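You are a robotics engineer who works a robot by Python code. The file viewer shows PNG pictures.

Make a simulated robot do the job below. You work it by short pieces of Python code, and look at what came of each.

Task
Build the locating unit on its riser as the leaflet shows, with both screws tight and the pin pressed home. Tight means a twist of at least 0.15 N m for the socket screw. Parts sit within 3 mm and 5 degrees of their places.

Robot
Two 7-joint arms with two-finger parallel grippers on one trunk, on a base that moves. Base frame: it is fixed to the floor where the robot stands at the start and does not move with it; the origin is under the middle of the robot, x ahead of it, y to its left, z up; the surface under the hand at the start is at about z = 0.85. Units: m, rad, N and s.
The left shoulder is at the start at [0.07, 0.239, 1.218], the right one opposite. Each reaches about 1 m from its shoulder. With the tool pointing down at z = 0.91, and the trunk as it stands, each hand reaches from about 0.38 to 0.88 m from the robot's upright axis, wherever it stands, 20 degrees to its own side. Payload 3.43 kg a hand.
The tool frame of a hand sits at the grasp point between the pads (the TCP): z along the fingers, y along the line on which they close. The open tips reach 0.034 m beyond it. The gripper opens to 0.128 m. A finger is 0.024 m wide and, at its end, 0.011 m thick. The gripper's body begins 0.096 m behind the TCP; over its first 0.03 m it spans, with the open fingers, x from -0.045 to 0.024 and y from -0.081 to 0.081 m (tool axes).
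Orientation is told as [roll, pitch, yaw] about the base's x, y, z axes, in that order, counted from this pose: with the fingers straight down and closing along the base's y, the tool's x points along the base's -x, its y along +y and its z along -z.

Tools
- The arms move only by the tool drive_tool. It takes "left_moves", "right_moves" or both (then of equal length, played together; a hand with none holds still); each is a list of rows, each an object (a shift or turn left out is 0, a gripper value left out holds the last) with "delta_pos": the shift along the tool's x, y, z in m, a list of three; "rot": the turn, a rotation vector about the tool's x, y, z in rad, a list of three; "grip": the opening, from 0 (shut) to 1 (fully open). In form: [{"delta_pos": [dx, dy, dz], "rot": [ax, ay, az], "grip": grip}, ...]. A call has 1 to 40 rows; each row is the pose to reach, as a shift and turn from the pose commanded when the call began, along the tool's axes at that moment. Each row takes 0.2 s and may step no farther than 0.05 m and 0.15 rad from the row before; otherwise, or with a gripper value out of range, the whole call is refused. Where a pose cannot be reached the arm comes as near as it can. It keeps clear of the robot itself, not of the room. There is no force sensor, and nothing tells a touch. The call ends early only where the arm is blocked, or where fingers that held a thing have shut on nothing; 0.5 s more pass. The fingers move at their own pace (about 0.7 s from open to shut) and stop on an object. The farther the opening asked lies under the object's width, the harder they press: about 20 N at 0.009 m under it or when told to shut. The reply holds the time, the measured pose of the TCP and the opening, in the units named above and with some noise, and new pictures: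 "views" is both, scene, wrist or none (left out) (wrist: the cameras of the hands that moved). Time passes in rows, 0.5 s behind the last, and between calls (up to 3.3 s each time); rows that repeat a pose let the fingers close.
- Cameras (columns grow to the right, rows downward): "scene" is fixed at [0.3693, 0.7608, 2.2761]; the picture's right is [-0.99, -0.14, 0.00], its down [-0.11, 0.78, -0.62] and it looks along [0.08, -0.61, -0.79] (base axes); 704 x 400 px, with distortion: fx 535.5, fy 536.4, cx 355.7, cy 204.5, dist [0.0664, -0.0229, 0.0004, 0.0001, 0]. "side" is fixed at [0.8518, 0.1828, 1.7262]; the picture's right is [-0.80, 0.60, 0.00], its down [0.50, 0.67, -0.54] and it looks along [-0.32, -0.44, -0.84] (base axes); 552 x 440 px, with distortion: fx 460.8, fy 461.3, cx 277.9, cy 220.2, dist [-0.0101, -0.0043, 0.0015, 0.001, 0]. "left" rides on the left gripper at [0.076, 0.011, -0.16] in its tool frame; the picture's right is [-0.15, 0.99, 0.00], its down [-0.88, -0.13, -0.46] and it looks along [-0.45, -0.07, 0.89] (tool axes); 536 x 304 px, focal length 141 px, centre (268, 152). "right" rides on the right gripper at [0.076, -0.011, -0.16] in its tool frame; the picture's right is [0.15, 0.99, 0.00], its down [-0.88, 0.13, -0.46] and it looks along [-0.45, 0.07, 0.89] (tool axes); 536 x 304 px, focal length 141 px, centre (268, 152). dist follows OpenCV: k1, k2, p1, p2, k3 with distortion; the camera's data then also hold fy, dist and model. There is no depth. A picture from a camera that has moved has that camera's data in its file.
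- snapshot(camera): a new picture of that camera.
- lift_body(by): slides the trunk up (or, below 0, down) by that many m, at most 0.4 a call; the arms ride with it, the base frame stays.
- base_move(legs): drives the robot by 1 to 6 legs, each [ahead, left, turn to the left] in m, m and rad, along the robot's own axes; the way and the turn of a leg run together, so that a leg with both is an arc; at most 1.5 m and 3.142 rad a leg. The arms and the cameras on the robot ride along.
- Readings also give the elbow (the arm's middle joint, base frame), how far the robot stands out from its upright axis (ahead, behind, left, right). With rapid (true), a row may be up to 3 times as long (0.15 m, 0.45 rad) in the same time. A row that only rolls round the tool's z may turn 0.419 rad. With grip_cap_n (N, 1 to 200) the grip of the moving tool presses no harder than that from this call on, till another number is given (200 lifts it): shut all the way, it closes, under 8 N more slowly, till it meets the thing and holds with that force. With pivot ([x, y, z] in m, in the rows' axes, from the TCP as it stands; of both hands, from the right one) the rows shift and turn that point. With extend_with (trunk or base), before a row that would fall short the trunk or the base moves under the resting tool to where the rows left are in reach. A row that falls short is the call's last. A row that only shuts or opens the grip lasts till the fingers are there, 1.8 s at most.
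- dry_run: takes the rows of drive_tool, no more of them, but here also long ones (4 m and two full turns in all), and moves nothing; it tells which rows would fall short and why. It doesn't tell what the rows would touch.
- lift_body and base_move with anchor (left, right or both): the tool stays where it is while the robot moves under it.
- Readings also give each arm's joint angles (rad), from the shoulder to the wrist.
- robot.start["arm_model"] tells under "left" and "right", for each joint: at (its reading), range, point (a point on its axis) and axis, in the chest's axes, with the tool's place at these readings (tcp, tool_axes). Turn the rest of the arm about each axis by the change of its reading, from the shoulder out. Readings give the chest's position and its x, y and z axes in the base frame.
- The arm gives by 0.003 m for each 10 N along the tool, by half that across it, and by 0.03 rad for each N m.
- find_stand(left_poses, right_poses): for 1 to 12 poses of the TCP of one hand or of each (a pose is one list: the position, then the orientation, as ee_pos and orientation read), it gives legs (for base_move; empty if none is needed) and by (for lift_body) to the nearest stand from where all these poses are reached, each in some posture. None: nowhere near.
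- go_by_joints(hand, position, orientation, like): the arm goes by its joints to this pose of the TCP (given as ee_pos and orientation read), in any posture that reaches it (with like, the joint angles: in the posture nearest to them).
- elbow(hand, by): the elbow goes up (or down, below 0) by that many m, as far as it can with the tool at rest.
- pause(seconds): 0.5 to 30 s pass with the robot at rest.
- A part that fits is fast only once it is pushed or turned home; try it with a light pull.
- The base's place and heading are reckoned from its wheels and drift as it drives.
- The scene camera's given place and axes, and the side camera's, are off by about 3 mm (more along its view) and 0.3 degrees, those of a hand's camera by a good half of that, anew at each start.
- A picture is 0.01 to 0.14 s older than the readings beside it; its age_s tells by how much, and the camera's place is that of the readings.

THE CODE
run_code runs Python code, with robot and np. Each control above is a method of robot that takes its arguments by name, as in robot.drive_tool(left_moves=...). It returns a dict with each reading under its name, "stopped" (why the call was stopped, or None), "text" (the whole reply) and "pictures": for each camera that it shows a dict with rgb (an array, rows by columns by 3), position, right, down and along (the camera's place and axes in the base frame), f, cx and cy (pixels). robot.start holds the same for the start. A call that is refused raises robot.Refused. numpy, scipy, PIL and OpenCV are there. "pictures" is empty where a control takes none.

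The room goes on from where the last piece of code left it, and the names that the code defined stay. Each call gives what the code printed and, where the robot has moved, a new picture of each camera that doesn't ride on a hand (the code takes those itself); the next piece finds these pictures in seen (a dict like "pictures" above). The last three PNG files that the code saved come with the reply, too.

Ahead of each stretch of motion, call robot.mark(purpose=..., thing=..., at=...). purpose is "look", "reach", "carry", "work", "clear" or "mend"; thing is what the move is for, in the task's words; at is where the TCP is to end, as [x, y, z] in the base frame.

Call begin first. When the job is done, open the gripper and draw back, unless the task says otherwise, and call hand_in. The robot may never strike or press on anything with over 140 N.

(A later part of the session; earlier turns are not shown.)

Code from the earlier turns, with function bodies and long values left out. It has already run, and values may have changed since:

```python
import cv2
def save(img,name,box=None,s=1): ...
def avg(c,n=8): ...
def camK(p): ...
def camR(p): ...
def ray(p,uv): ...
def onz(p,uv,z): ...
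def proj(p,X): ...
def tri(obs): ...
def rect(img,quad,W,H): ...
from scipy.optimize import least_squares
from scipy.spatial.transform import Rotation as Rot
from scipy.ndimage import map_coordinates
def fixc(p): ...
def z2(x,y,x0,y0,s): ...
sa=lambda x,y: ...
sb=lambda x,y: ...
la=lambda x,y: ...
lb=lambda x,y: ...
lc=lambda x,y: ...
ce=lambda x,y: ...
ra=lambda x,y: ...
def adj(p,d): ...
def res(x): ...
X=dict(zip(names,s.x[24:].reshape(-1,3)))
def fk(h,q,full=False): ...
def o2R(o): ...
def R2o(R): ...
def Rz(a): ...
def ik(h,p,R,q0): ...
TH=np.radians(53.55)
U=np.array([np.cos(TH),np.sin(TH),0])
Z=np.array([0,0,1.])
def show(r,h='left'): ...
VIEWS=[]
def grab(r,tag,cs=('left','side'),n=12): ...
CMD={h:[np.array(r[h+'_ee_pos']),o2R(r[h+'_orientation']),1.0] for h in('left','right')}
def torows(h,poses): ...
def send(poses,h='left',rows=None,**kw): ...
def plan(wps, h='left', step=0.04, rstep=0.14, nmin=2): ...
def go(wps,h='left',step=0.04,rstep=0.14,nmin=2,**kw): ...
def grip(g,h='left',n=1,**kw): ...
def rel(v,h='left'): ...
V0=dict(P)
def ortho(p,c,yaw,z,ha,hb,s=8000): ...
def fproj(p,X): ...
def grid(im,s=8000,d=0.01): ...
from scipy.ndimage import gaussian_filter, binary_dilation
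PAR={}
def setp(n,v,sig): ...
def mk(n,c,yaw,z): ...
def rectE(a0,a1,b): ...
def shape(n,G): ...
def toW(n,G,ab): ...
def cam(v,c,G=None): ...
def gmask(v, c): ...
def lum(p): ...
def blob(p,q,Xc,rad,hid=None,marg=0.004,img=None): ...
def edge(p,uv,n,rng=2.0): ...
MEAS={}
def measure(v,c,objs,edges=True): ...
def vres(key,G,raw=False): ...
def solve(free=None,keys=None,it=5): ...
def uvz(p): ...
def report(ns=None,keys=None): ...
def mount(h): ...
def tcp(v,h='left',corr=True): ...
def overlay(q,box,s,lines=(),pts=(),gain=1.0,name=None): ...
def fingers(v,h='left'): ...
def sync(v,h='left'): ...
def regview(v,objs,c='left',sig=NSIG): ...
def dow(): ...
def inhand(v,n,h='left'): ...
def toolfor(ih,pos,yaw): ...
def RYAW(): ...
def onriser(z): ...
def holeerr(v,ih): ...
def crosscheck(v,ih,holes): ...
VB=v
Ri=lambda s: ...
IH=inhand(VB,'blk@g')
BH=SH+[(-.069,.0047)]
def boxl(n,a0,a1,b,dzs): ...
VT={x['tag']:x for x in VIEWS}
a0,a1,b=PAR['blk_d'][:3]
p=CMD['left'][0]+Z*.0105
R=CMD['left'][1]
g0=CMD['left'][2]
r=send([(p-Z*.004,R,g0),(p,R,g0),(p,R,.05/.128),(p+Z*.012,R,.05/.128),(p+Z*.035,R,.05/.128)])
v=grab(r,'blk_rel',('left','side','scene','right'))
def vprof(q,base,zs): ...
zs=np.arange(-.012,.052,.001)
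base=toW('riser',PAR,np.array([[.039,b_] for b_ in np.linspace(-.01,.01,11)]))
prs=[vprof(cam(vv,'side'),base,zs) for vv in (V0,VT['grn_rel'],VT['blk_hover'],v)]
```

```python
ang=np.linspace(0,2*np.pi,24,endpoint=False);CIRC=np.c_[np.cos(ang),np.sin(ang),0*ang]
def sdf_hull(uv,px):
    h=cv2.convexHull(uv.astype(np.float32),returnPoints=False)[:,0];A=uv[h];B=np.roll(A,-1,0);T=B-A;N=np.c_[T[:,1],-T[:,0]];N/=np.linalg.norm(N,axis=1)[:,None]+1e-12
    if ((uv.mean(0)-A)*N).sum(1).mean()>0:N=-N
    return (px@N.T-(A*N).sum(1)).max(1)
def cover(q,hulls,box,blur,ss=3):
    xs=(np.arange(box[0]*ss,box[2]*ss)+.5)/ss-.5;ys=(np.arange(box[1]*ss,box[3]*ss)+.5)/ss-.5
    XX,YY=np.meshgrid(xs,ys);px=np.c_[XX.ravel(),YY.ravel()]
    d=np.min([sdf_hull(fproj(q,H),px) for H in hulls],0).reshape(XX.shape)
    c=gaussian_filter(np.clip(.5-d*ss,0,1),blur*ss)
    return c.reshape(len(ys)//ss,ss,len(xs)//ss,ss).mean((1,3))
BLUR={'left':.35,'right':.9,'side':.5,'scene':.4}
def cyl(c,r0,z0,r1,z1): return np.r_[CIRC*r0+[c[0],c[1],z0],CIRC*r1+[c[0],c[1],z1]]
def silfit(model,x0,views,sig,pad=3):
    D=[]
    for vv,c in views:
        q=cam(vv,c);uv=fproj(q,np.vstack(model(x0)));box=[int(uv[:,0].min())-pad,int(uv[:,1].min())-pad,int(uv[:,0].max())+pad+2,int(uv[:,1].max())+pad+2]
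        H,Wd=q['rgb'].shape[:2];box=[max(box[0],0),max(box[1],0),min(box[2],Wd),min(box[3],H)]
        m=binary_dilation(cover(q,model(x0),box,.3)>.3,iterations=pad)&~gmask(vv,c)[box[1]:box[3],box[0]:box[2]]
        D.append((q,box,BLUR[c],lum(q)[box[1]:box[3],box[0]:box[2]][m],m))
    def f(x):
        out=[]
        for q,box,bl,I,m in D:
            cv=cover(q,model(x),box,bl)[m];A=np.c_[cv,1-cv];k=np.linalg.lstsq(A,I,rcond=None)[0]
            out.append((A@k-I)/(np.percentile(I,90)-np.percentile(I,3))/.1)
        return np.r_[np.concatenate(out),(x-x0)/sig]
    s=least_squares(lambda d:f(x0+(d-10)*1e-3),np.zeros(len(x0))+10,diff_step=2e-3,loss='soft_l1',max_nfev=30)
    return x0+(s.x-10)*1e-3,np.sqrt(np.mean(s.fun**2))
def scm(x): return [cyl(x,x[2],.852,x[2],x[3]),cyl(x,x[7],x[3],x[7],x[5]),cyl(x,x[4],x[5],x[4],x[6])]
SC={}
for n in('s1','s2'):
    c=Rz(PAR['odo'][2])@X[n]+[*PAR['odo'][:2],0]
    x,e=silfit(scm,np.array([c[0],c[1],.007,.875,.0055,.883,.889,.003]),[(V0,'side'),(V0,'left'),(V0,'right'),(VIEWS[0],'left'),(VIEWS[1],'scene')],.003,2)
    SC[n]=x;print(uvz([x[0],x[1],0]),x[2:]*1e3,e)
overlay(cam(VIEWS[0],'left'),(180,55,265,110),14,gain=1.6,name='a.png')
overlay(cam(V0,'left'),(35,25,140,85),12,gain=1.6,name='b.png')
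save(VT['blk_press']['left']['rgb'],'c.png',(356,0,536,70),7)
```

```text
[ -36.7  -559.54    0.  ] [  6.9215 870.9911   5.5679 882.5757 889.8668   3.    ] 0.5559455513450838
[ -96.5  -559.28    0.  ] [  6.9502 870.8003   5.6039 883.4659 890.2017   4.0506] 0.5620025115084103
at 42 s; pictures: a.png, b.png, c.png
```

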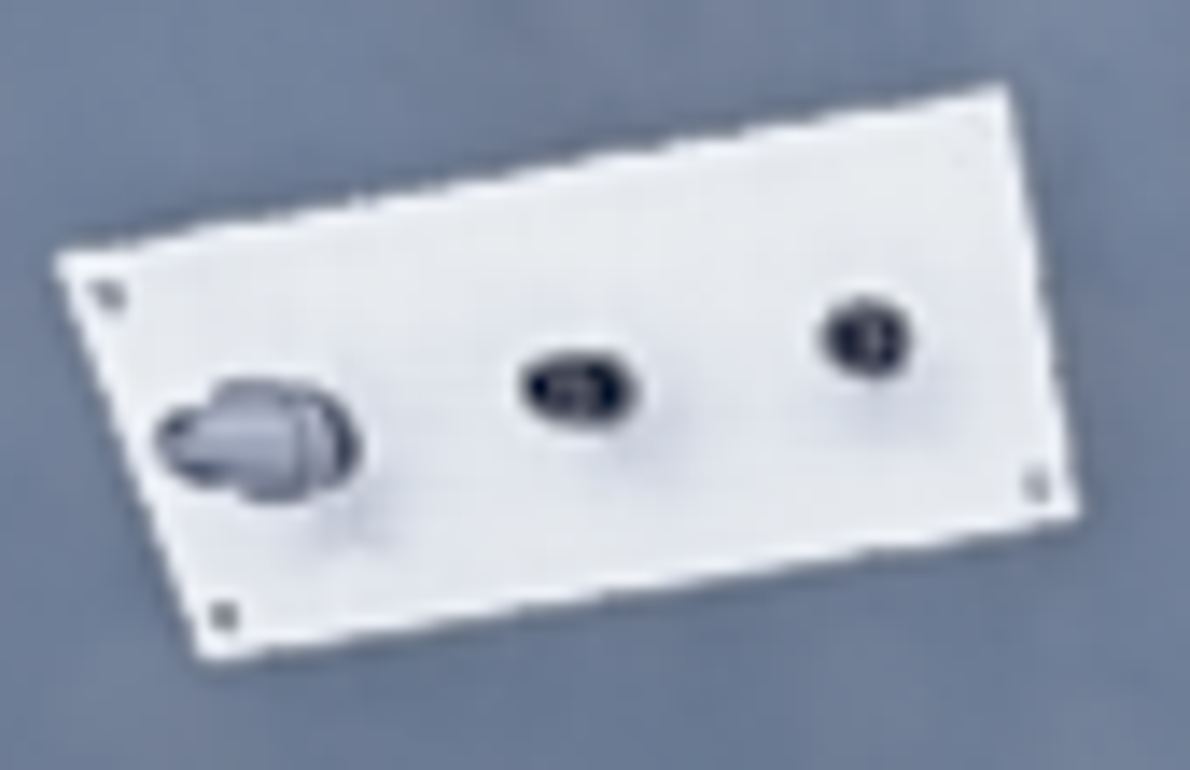

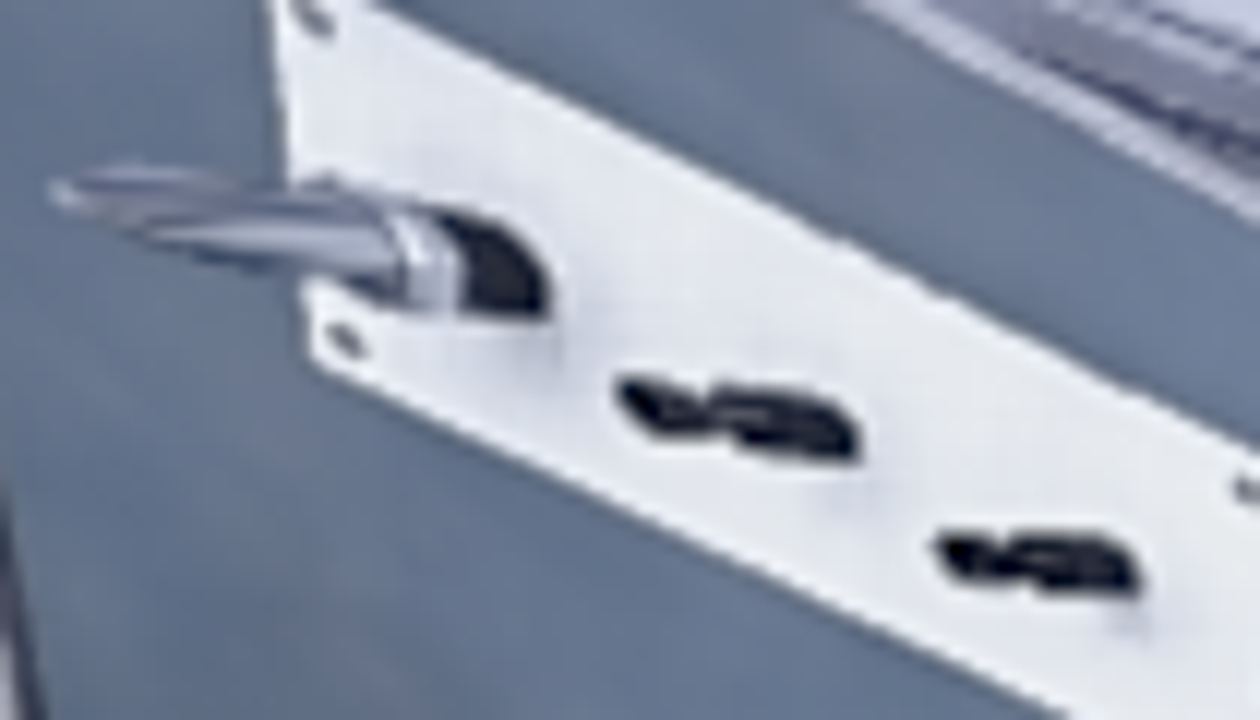

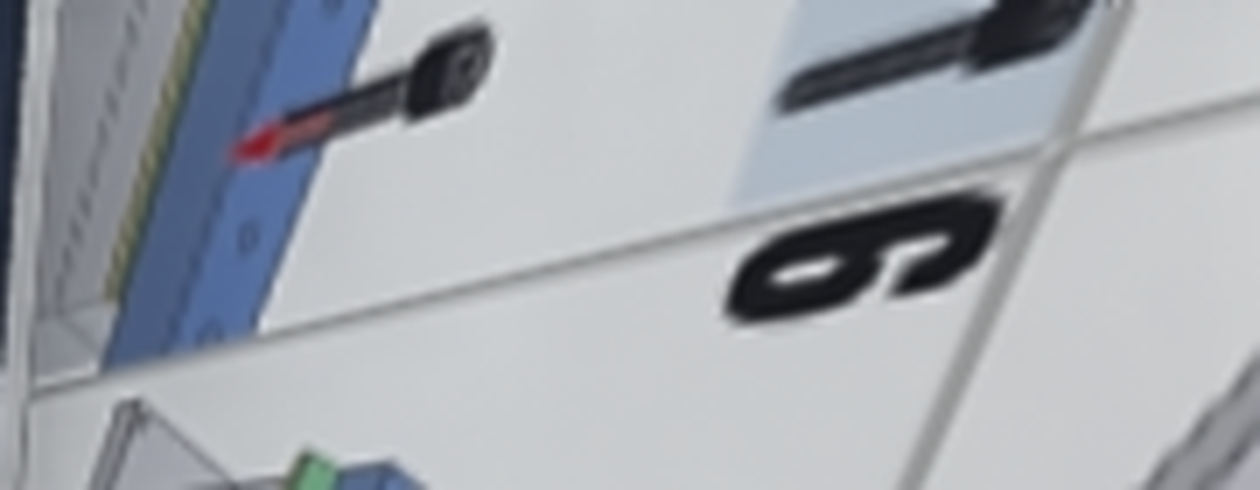

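```python
sync(v)
YS=TH+np.radians(72);RS=o2R([0,0,YS]);s1=np.r_[SC['s1'][:2],0]
robot.mark(purpose='reach',thing='first screw',at=[float(s1[0]),float(s1[1]),0.9175])
p0=CMD['left'][0];m=p0*.4+s1*.6;m[2]=1.012
Rm=CMD['left'][1]@Rot.from_rotvec(.6*Rot.from_matrix(CMD['left'][1].T@RS).as_rotvec()).as_matrix()
r=go([(m,Rm,.036/.128),(s1+Z*.945,RS,.028/.128)])
v=grab(r,'above_s1',('left','side','scene','right'))
regview(v,['stray','rbase','blk@r']);measure(v,'scene',['blk@r']);solve(it=3)
report(['riser','blk@r','stray','he_left'],[('above_s1','left')])
t,R_=tcp(v);print(uvz(t-CMD['left'][0]),R2o(R_)-R2o(RS))
save(v['left']['rgb'],'a.png',None,2.5)
q=cam(v,'left');c=fproj(q,onriser(.945)-.02*U)[0].astype(int);print(c)
overlay(q,(max(0,c[0]-60),c[1]-45,c[0]+60,c[1]+45),11,[L[1:] for L in boxl('riser',-.057,.039,.018,[0,.005])],gain=1.3,name='b.png');
```

```text
sync [0.01 0.05 0.29] [ 0.3 -2.1 -4. ]
t 45.5 stop None pos [0.4283, -0.3628, 0.9448] err(u,w,z)mm [-0.7  0.5 -0.2] rot mrad [ 0.3 -2.2 -2.3] grip 0.028 q7 1.365
riser [ 148.56 -720.13  937.74] yaw -0.31 [] +- [0.2  0.22 0.47 2.51]
blk@r [ 148.17 -720.64  962.98] yaw -0.74 [] +- [0.2  0.21 0.44 1.62]
stray [-101.59 -558.94  851.83] yaw -0.24 [] +- [0.32 0.34 0.53 1.4 ]
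he_left [ 1.5   0.13  0.59 -1.12  0.5   0.79] +- [0.21 0.3  0.4  0.69 0.69 0.95]
('above_s1', 'left') [('strayE', 41, 0.1), ('strayB', 1, 0.32), ('rbaseE', 41, 0.19), ('rbaseB', 2, 0.17), ('blk@rE', 38, 0.41), ('blk@rB', 4, 0.57)]
[-0.88 -0.01 -0.07] [ 0.0016 -0.0003 -0.0005]
[51 87]
at 46 s; pictures: scene, side, a.png, b.png
```

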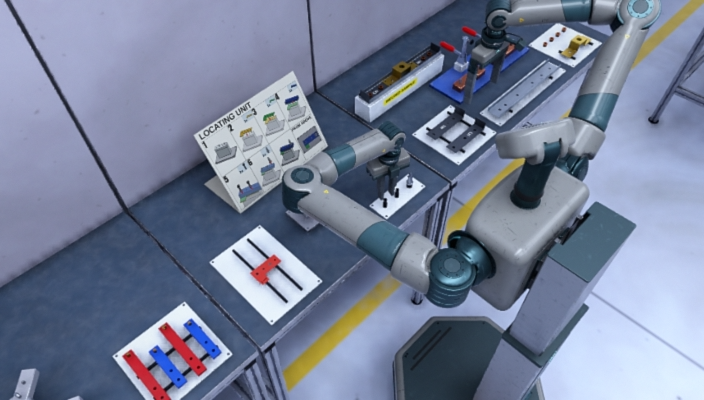

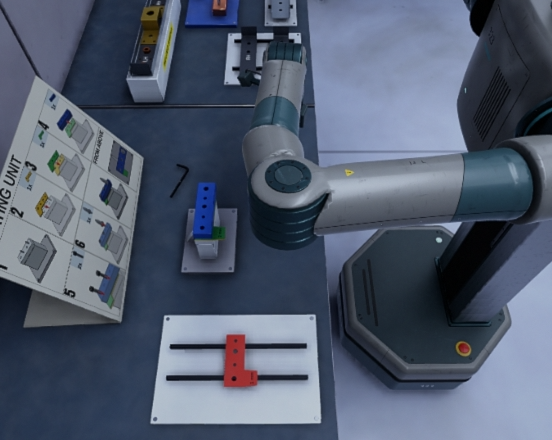

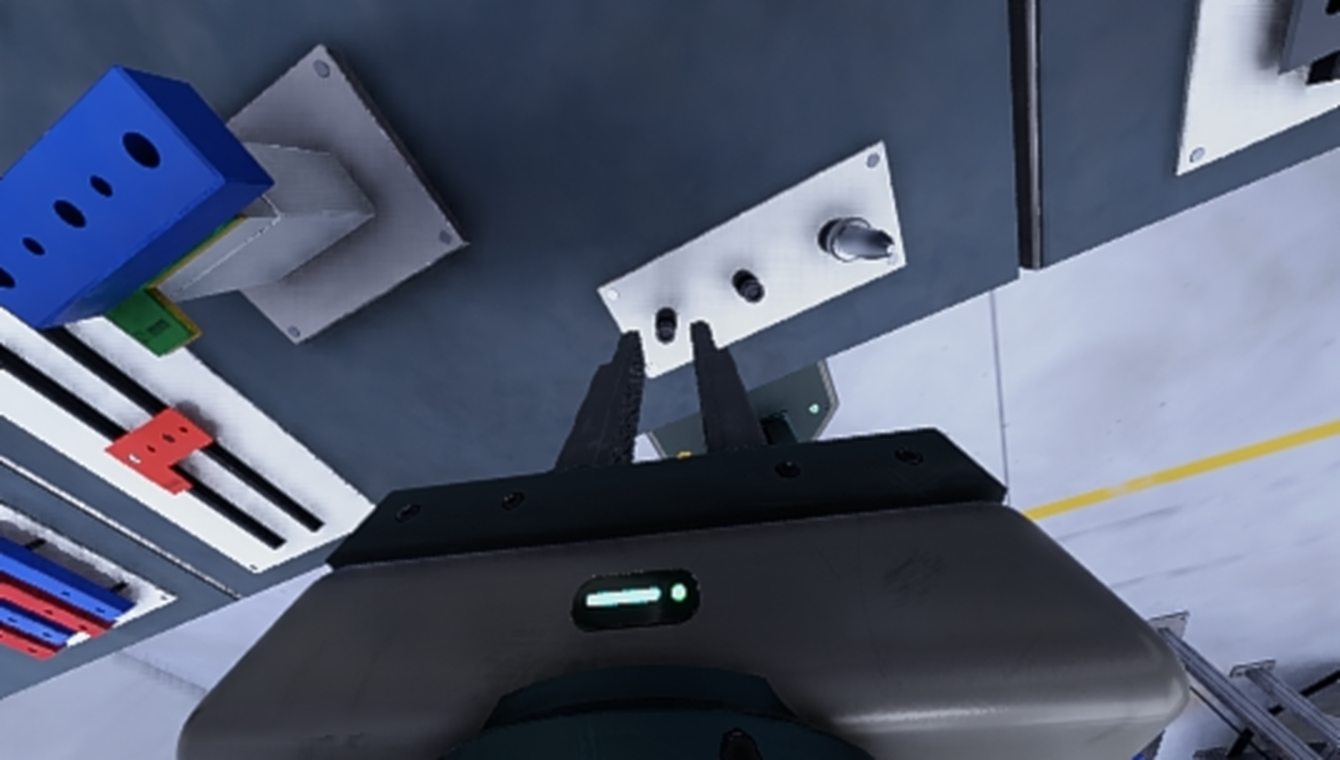

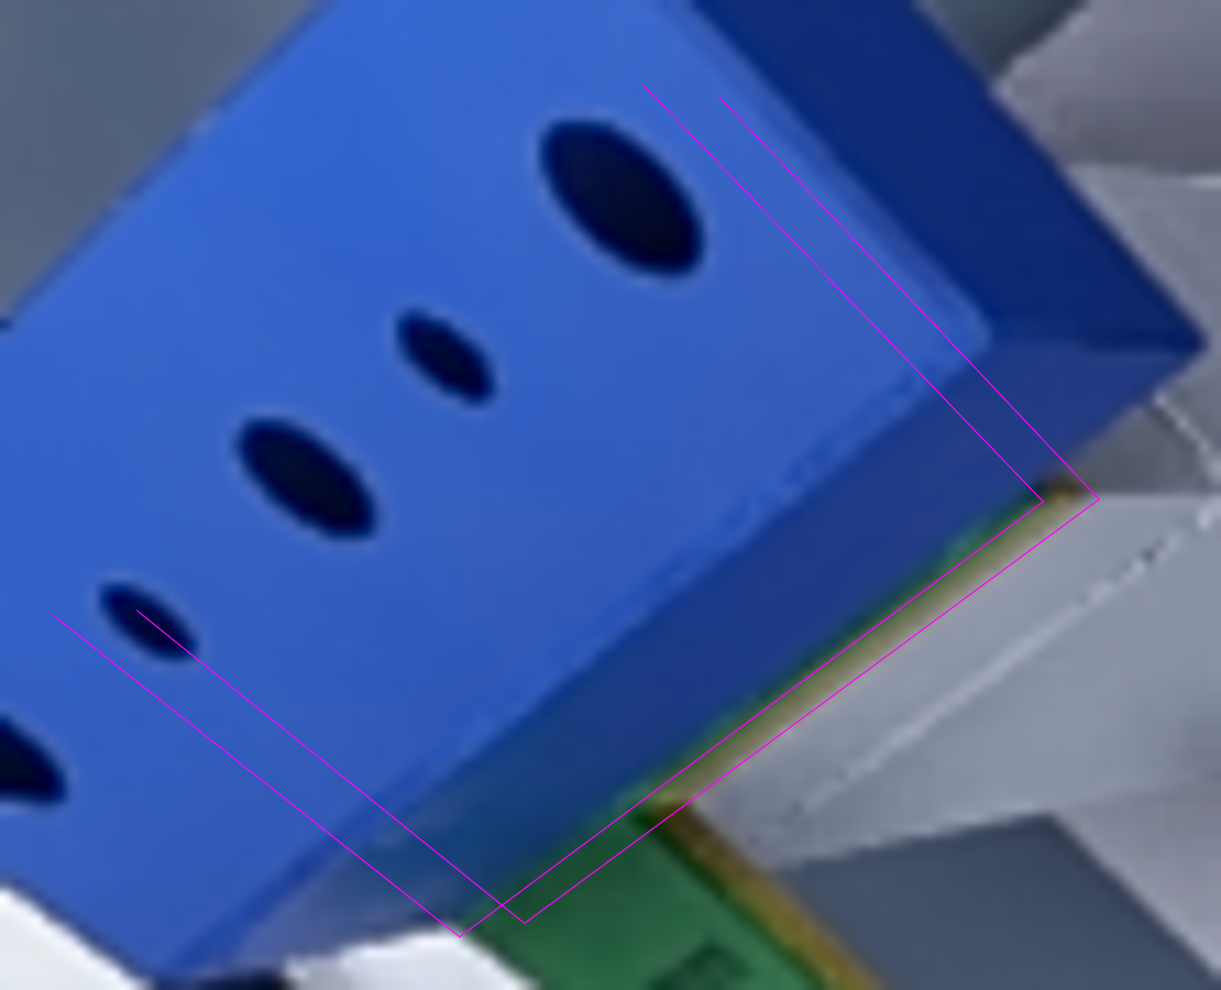

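```python
for i in range(2):
    measure(v,'left',['stray','rbase','blk@r:b','tray','red']);measure(v,'side',['blk@r:b']);MEAS.pop((v['tag'],'scene'),None);solve(it=3)
report(['riser','blk@r','blk_d','stray'],[('above_s1','left')])
q=cam(v,'left');a0,a1,b=PAR['blk_d'][:3]
overlay(q,(35,15,120,145),11,[L for L in boxl('blk@r',a0,a1,b,[0,-.018,-.02])],gain=1.5,name='a.png');
overlay(q,(38,65,113,135),18,[],gain=1.8,name='b.png');
for n in('s1','s2'):
    x,e=silfit(scm,SC[n],[(V0,'side'),(V0,'left'),(V0,'right'),(VIEWS[0],'left'),(VIEWS[1],'scene'),(v,'left')],.003,2)
    SC[n]=x;print(uvz([x[0],x[1],0]),x[2:]*1e3,e)
def rings(x): return [np.r_[CIRC,CIRC[:1]]*r_+[x[0],x[1],z] for r_,z in((x[2],.852),(x[4],x[6]))]
overlay(q,(240,80,365,155),11,rings(SC['s1']),gain=1.8,name='c.png');
```

```text
riser [ 148.59 -720.14  937.65] yaw -0.32 [] +- [0.2  0.22 0.47 2.51]
blk@r [ 148.35 -720.61  963.07] yaw -0.21 [] +- [0.19 0.2  0.44 1.37]
blk_d [-85.04  39.03  17.73 -68.91] +- [0.16 0.1  0.06 0.09]
stray [-101.52 -558.92  851.76] yaw -0.25 [] +- [0.31 0.34 0.52 1.38]
('above_s1', 'left') [('strayE', 41, 0.11), ('strayB', 1, 0.28), ('rbaseE', 41, 0.25), ('rbaseB', 2, 0.23), ('blk@rB', 4, 0.05), ('trayE', 15, 0.23), ('redB', 3, 0.07)]
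[ -36.63 -559.63    0.  ] [  7.237  870.2675   5.6852 882.5348 889.8038   3.    ] 0.722540275849836
[ -96.59 -559.34    0.  ] [  7.1929 870.2503   5.6956 883.5131 889.9297   4.1218] 0.6961916300500304
at 46 s; pictures: a.png, b.png, c.png
```

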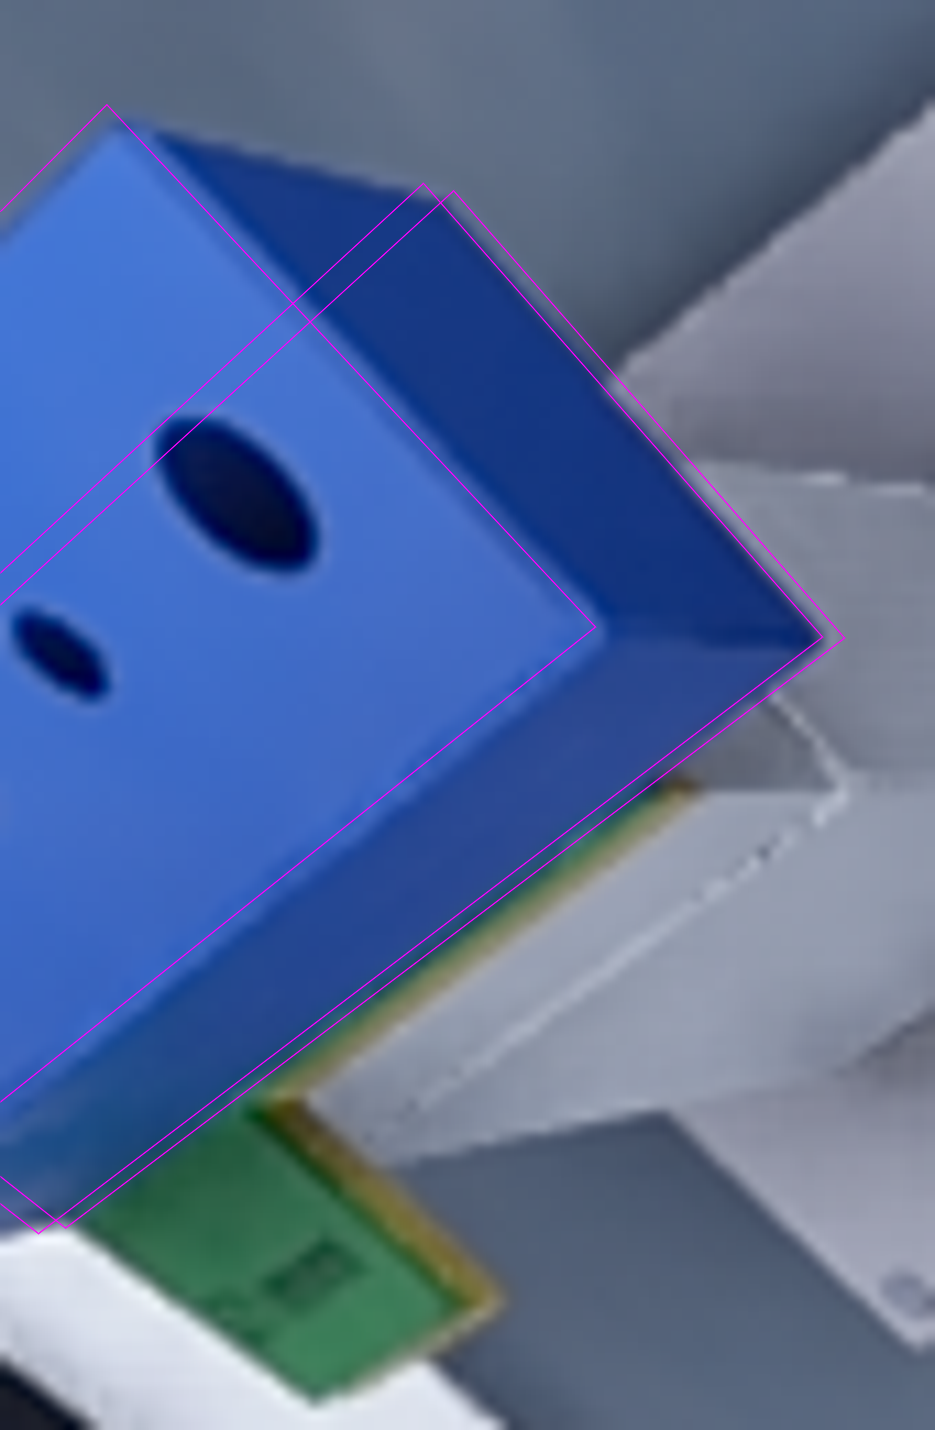

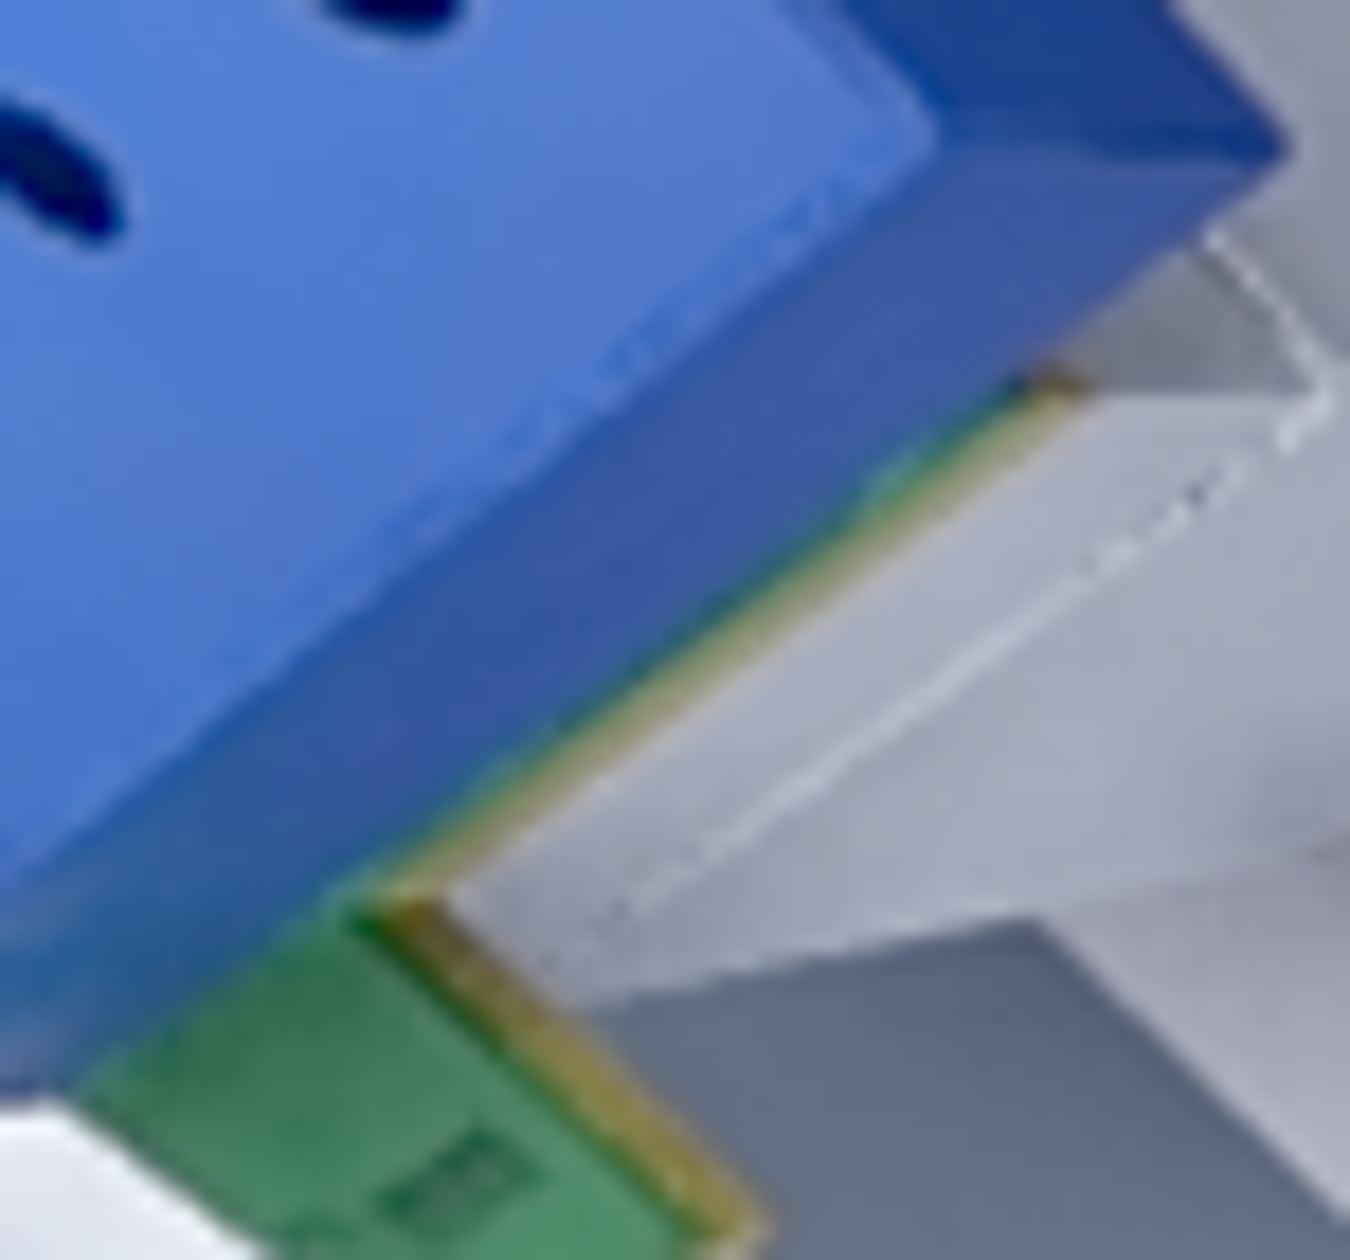

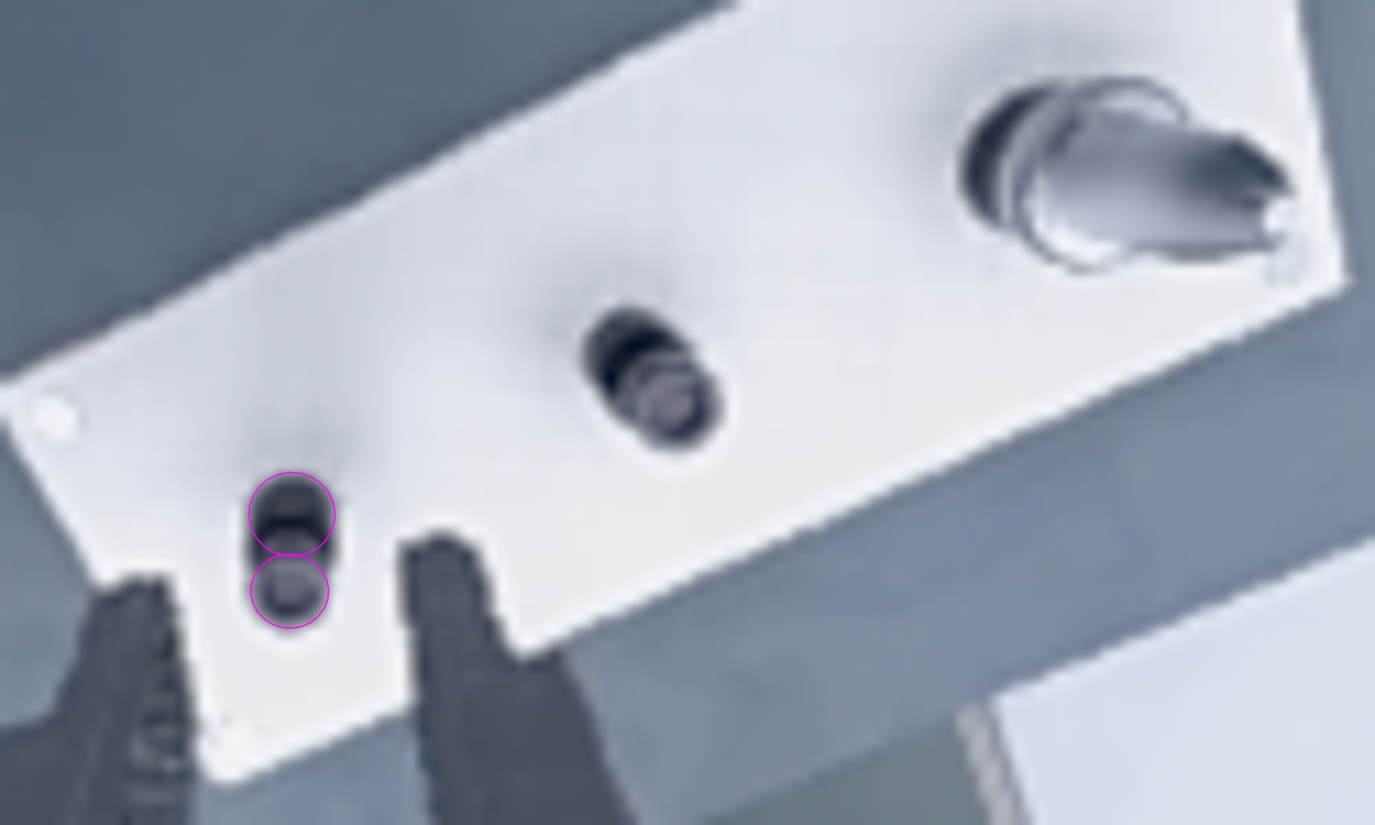

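```python
def onvert(q,uv,xy):
    d=ray(q,uv);o=q['position'];s=(xy[:2]-o[:2])@d[:2]/(d[:2]@d[:2]);Xw=o+s*d;return uvz(Xw-np.r_[xy[:2],PAR['riser'][2]])
bb=lambda x,y:z2(x,y,38,65,18)
for nm,uv,ab in [('blk top chamfer',bb(940,135),(-.085,.018)),('blk low',bb(1290,150),(-.085,.018)),('yel bottom',bb(1095,393),(-.0565,.018)),('yel top',bb(1040,388),(-.0565,.018)),('plate bottom',bb(1320,400),(-.0565,.018)),('tab root bottom',bb(440,900),(.009,.018)),('tab root top',bb(345,912),(.009,.018))]:
    print(nm,onvert(q,uv,toW('riser',PAR,ab)[0]))
print(PAR['riser_d'])
# tab corners: compare with the picture before the block went on
qb=cam(VB,'left');cc=lambda x,y:z2(x,y,225,40,6);aa=lambda x,y:z2(x,y,35,15,11)
for ub,un in [(cc(1314,627),aa(455,1305)),(cc(1237,787),aa(315,1403)),(cc(1141,628),aa(245,1108))]:
    Xw=onz(qb,ub,PAR['riser'][2]+.005);print(uvz(Xw-PAR['riser'][:3]),fproj(q,Xw)[0]-un, uvz(tri([(qb,ub),(q,un)])[0]-PAR['riser'][:3]))
overlay(q,(38,65,113,145),16,[L[2:] for L in boxl('riser',-.0565,.039,.018,[-.012,0,.005])],gain=1.8,name='b.png');
overlay(qb,(350,40,420,120),14,[L[0:2] for L in boxl('riser',-.0565,.039,.018,[-.012,0,.005])],gain=1.5,name='a.png');
```

```text
blk top chamfer [-0.28 -0.51 24.88]
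blk low [-0.27 -0.49  7.86]
yel bottom [-0.33 -0.73  0.22]
yel top [-0.49 -1.07  3.02]
plate bottom [  0.05   0.12 -12.81]
tab root bottom [0.03 0.11 0.38]
tab root top [-0.04 -0.12  4.86]
[-0.057   0.0401  0.0183]
[11.28 41.87  5.  ] [0.5689 0.7672] [10.83 41.09  5.35]
[37.68 42.67  5.  ] [0.9007 1.3335] [36.64 41.28  5.61]
[ 9.19 18.56  5.  ] [0.3285 0.5877] [ 8.86 18.09  5.21]
at 46 s; pictures: b.png, a.png
```

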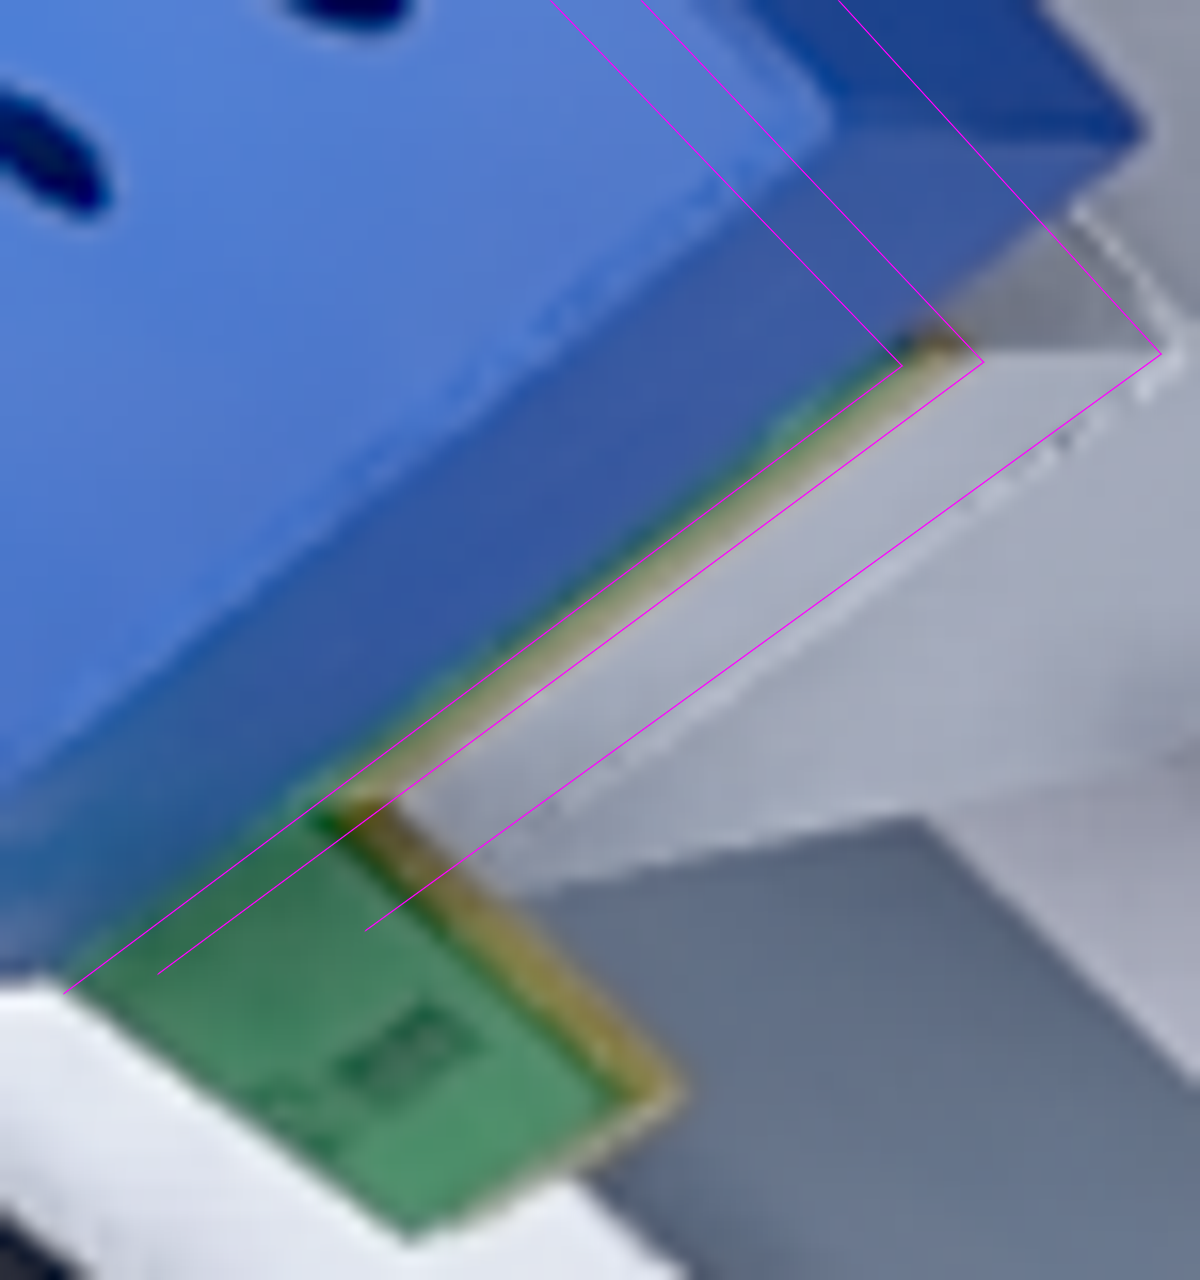

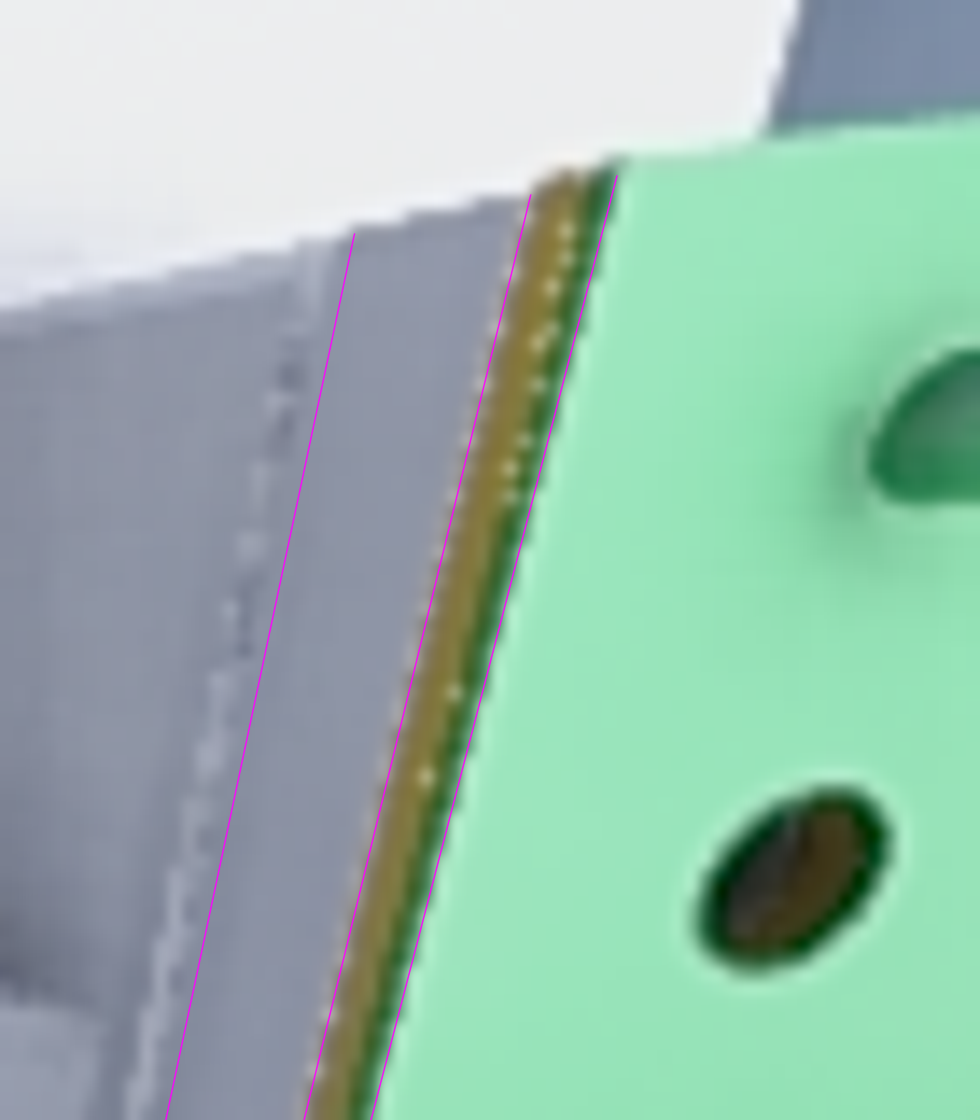

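```python
sync(v)
g=np.r_[SC['s1'][:2],.9162]
ps=plan([(g,RS,.022/.128)],step=.012)
r=send(ps)
v=grab(r,'at_s1',('left',))
regview(v,['stray','rbase','blk@r:b']);t,R_=tcp(v);print(uvz(t-g),R_.T@(t-g),R2o(R_)-R2o(RS))
e=t-g;p=CMD['left'][0]-e*.8
r=send([(p,RS,CMD['left'][2]),(p,RS,0.)])
v=grab(r,'grip_s1',('left','scene'))
regview(v,['stray','rbase','blk@r:b']);t,R_=tcp(v);print(uvz(t-g),R_.T@(t-g),R2o(R_)-R2o(RS))
overlay(cam(v,'left'),(235,100,300,160),16,rings(SC['s1'])+fingers(v),gain=2,name='a.png');
overlay(cam(VIEWS[-2],'left'),(235,100,330,160),14,[],gain=2,name='b.png');
overlay(cam(v,'left'),(0,20,130,160),9,[],gain=1.5,name='c.png');
```

```text
sync [-1.13  0.14 -0.19] [ 0.8  0.2 -0.8]
t 46.9 stop None pos [0.4291, -0.3634, 0.9163] err(u,w,z)mm [-0.7  1.4  0.1] rot mrad [-6.6 -1.1  6.7] grip 0.0219 q7 1.374
[-0.23 -0.68 -0.14] [0.0007 0.     0.0001] [0.0027 0.0036 0.0078]
t 47.6 stop None pos [0.4301, -0.3606, 0.9165] err(u,w,z)mm [1.9 1.1 0.2] rot mrad [-3.8 -1.5  6.7] grip 0.0121 q7 1.374
[ 0.93  0.05 -0.01] [-0.0003 -0.0009  0.    ] [0.0023 0.0024 0.007 ]
at 48 s; pictures: scene, side, a.png, b.png, c.png
```

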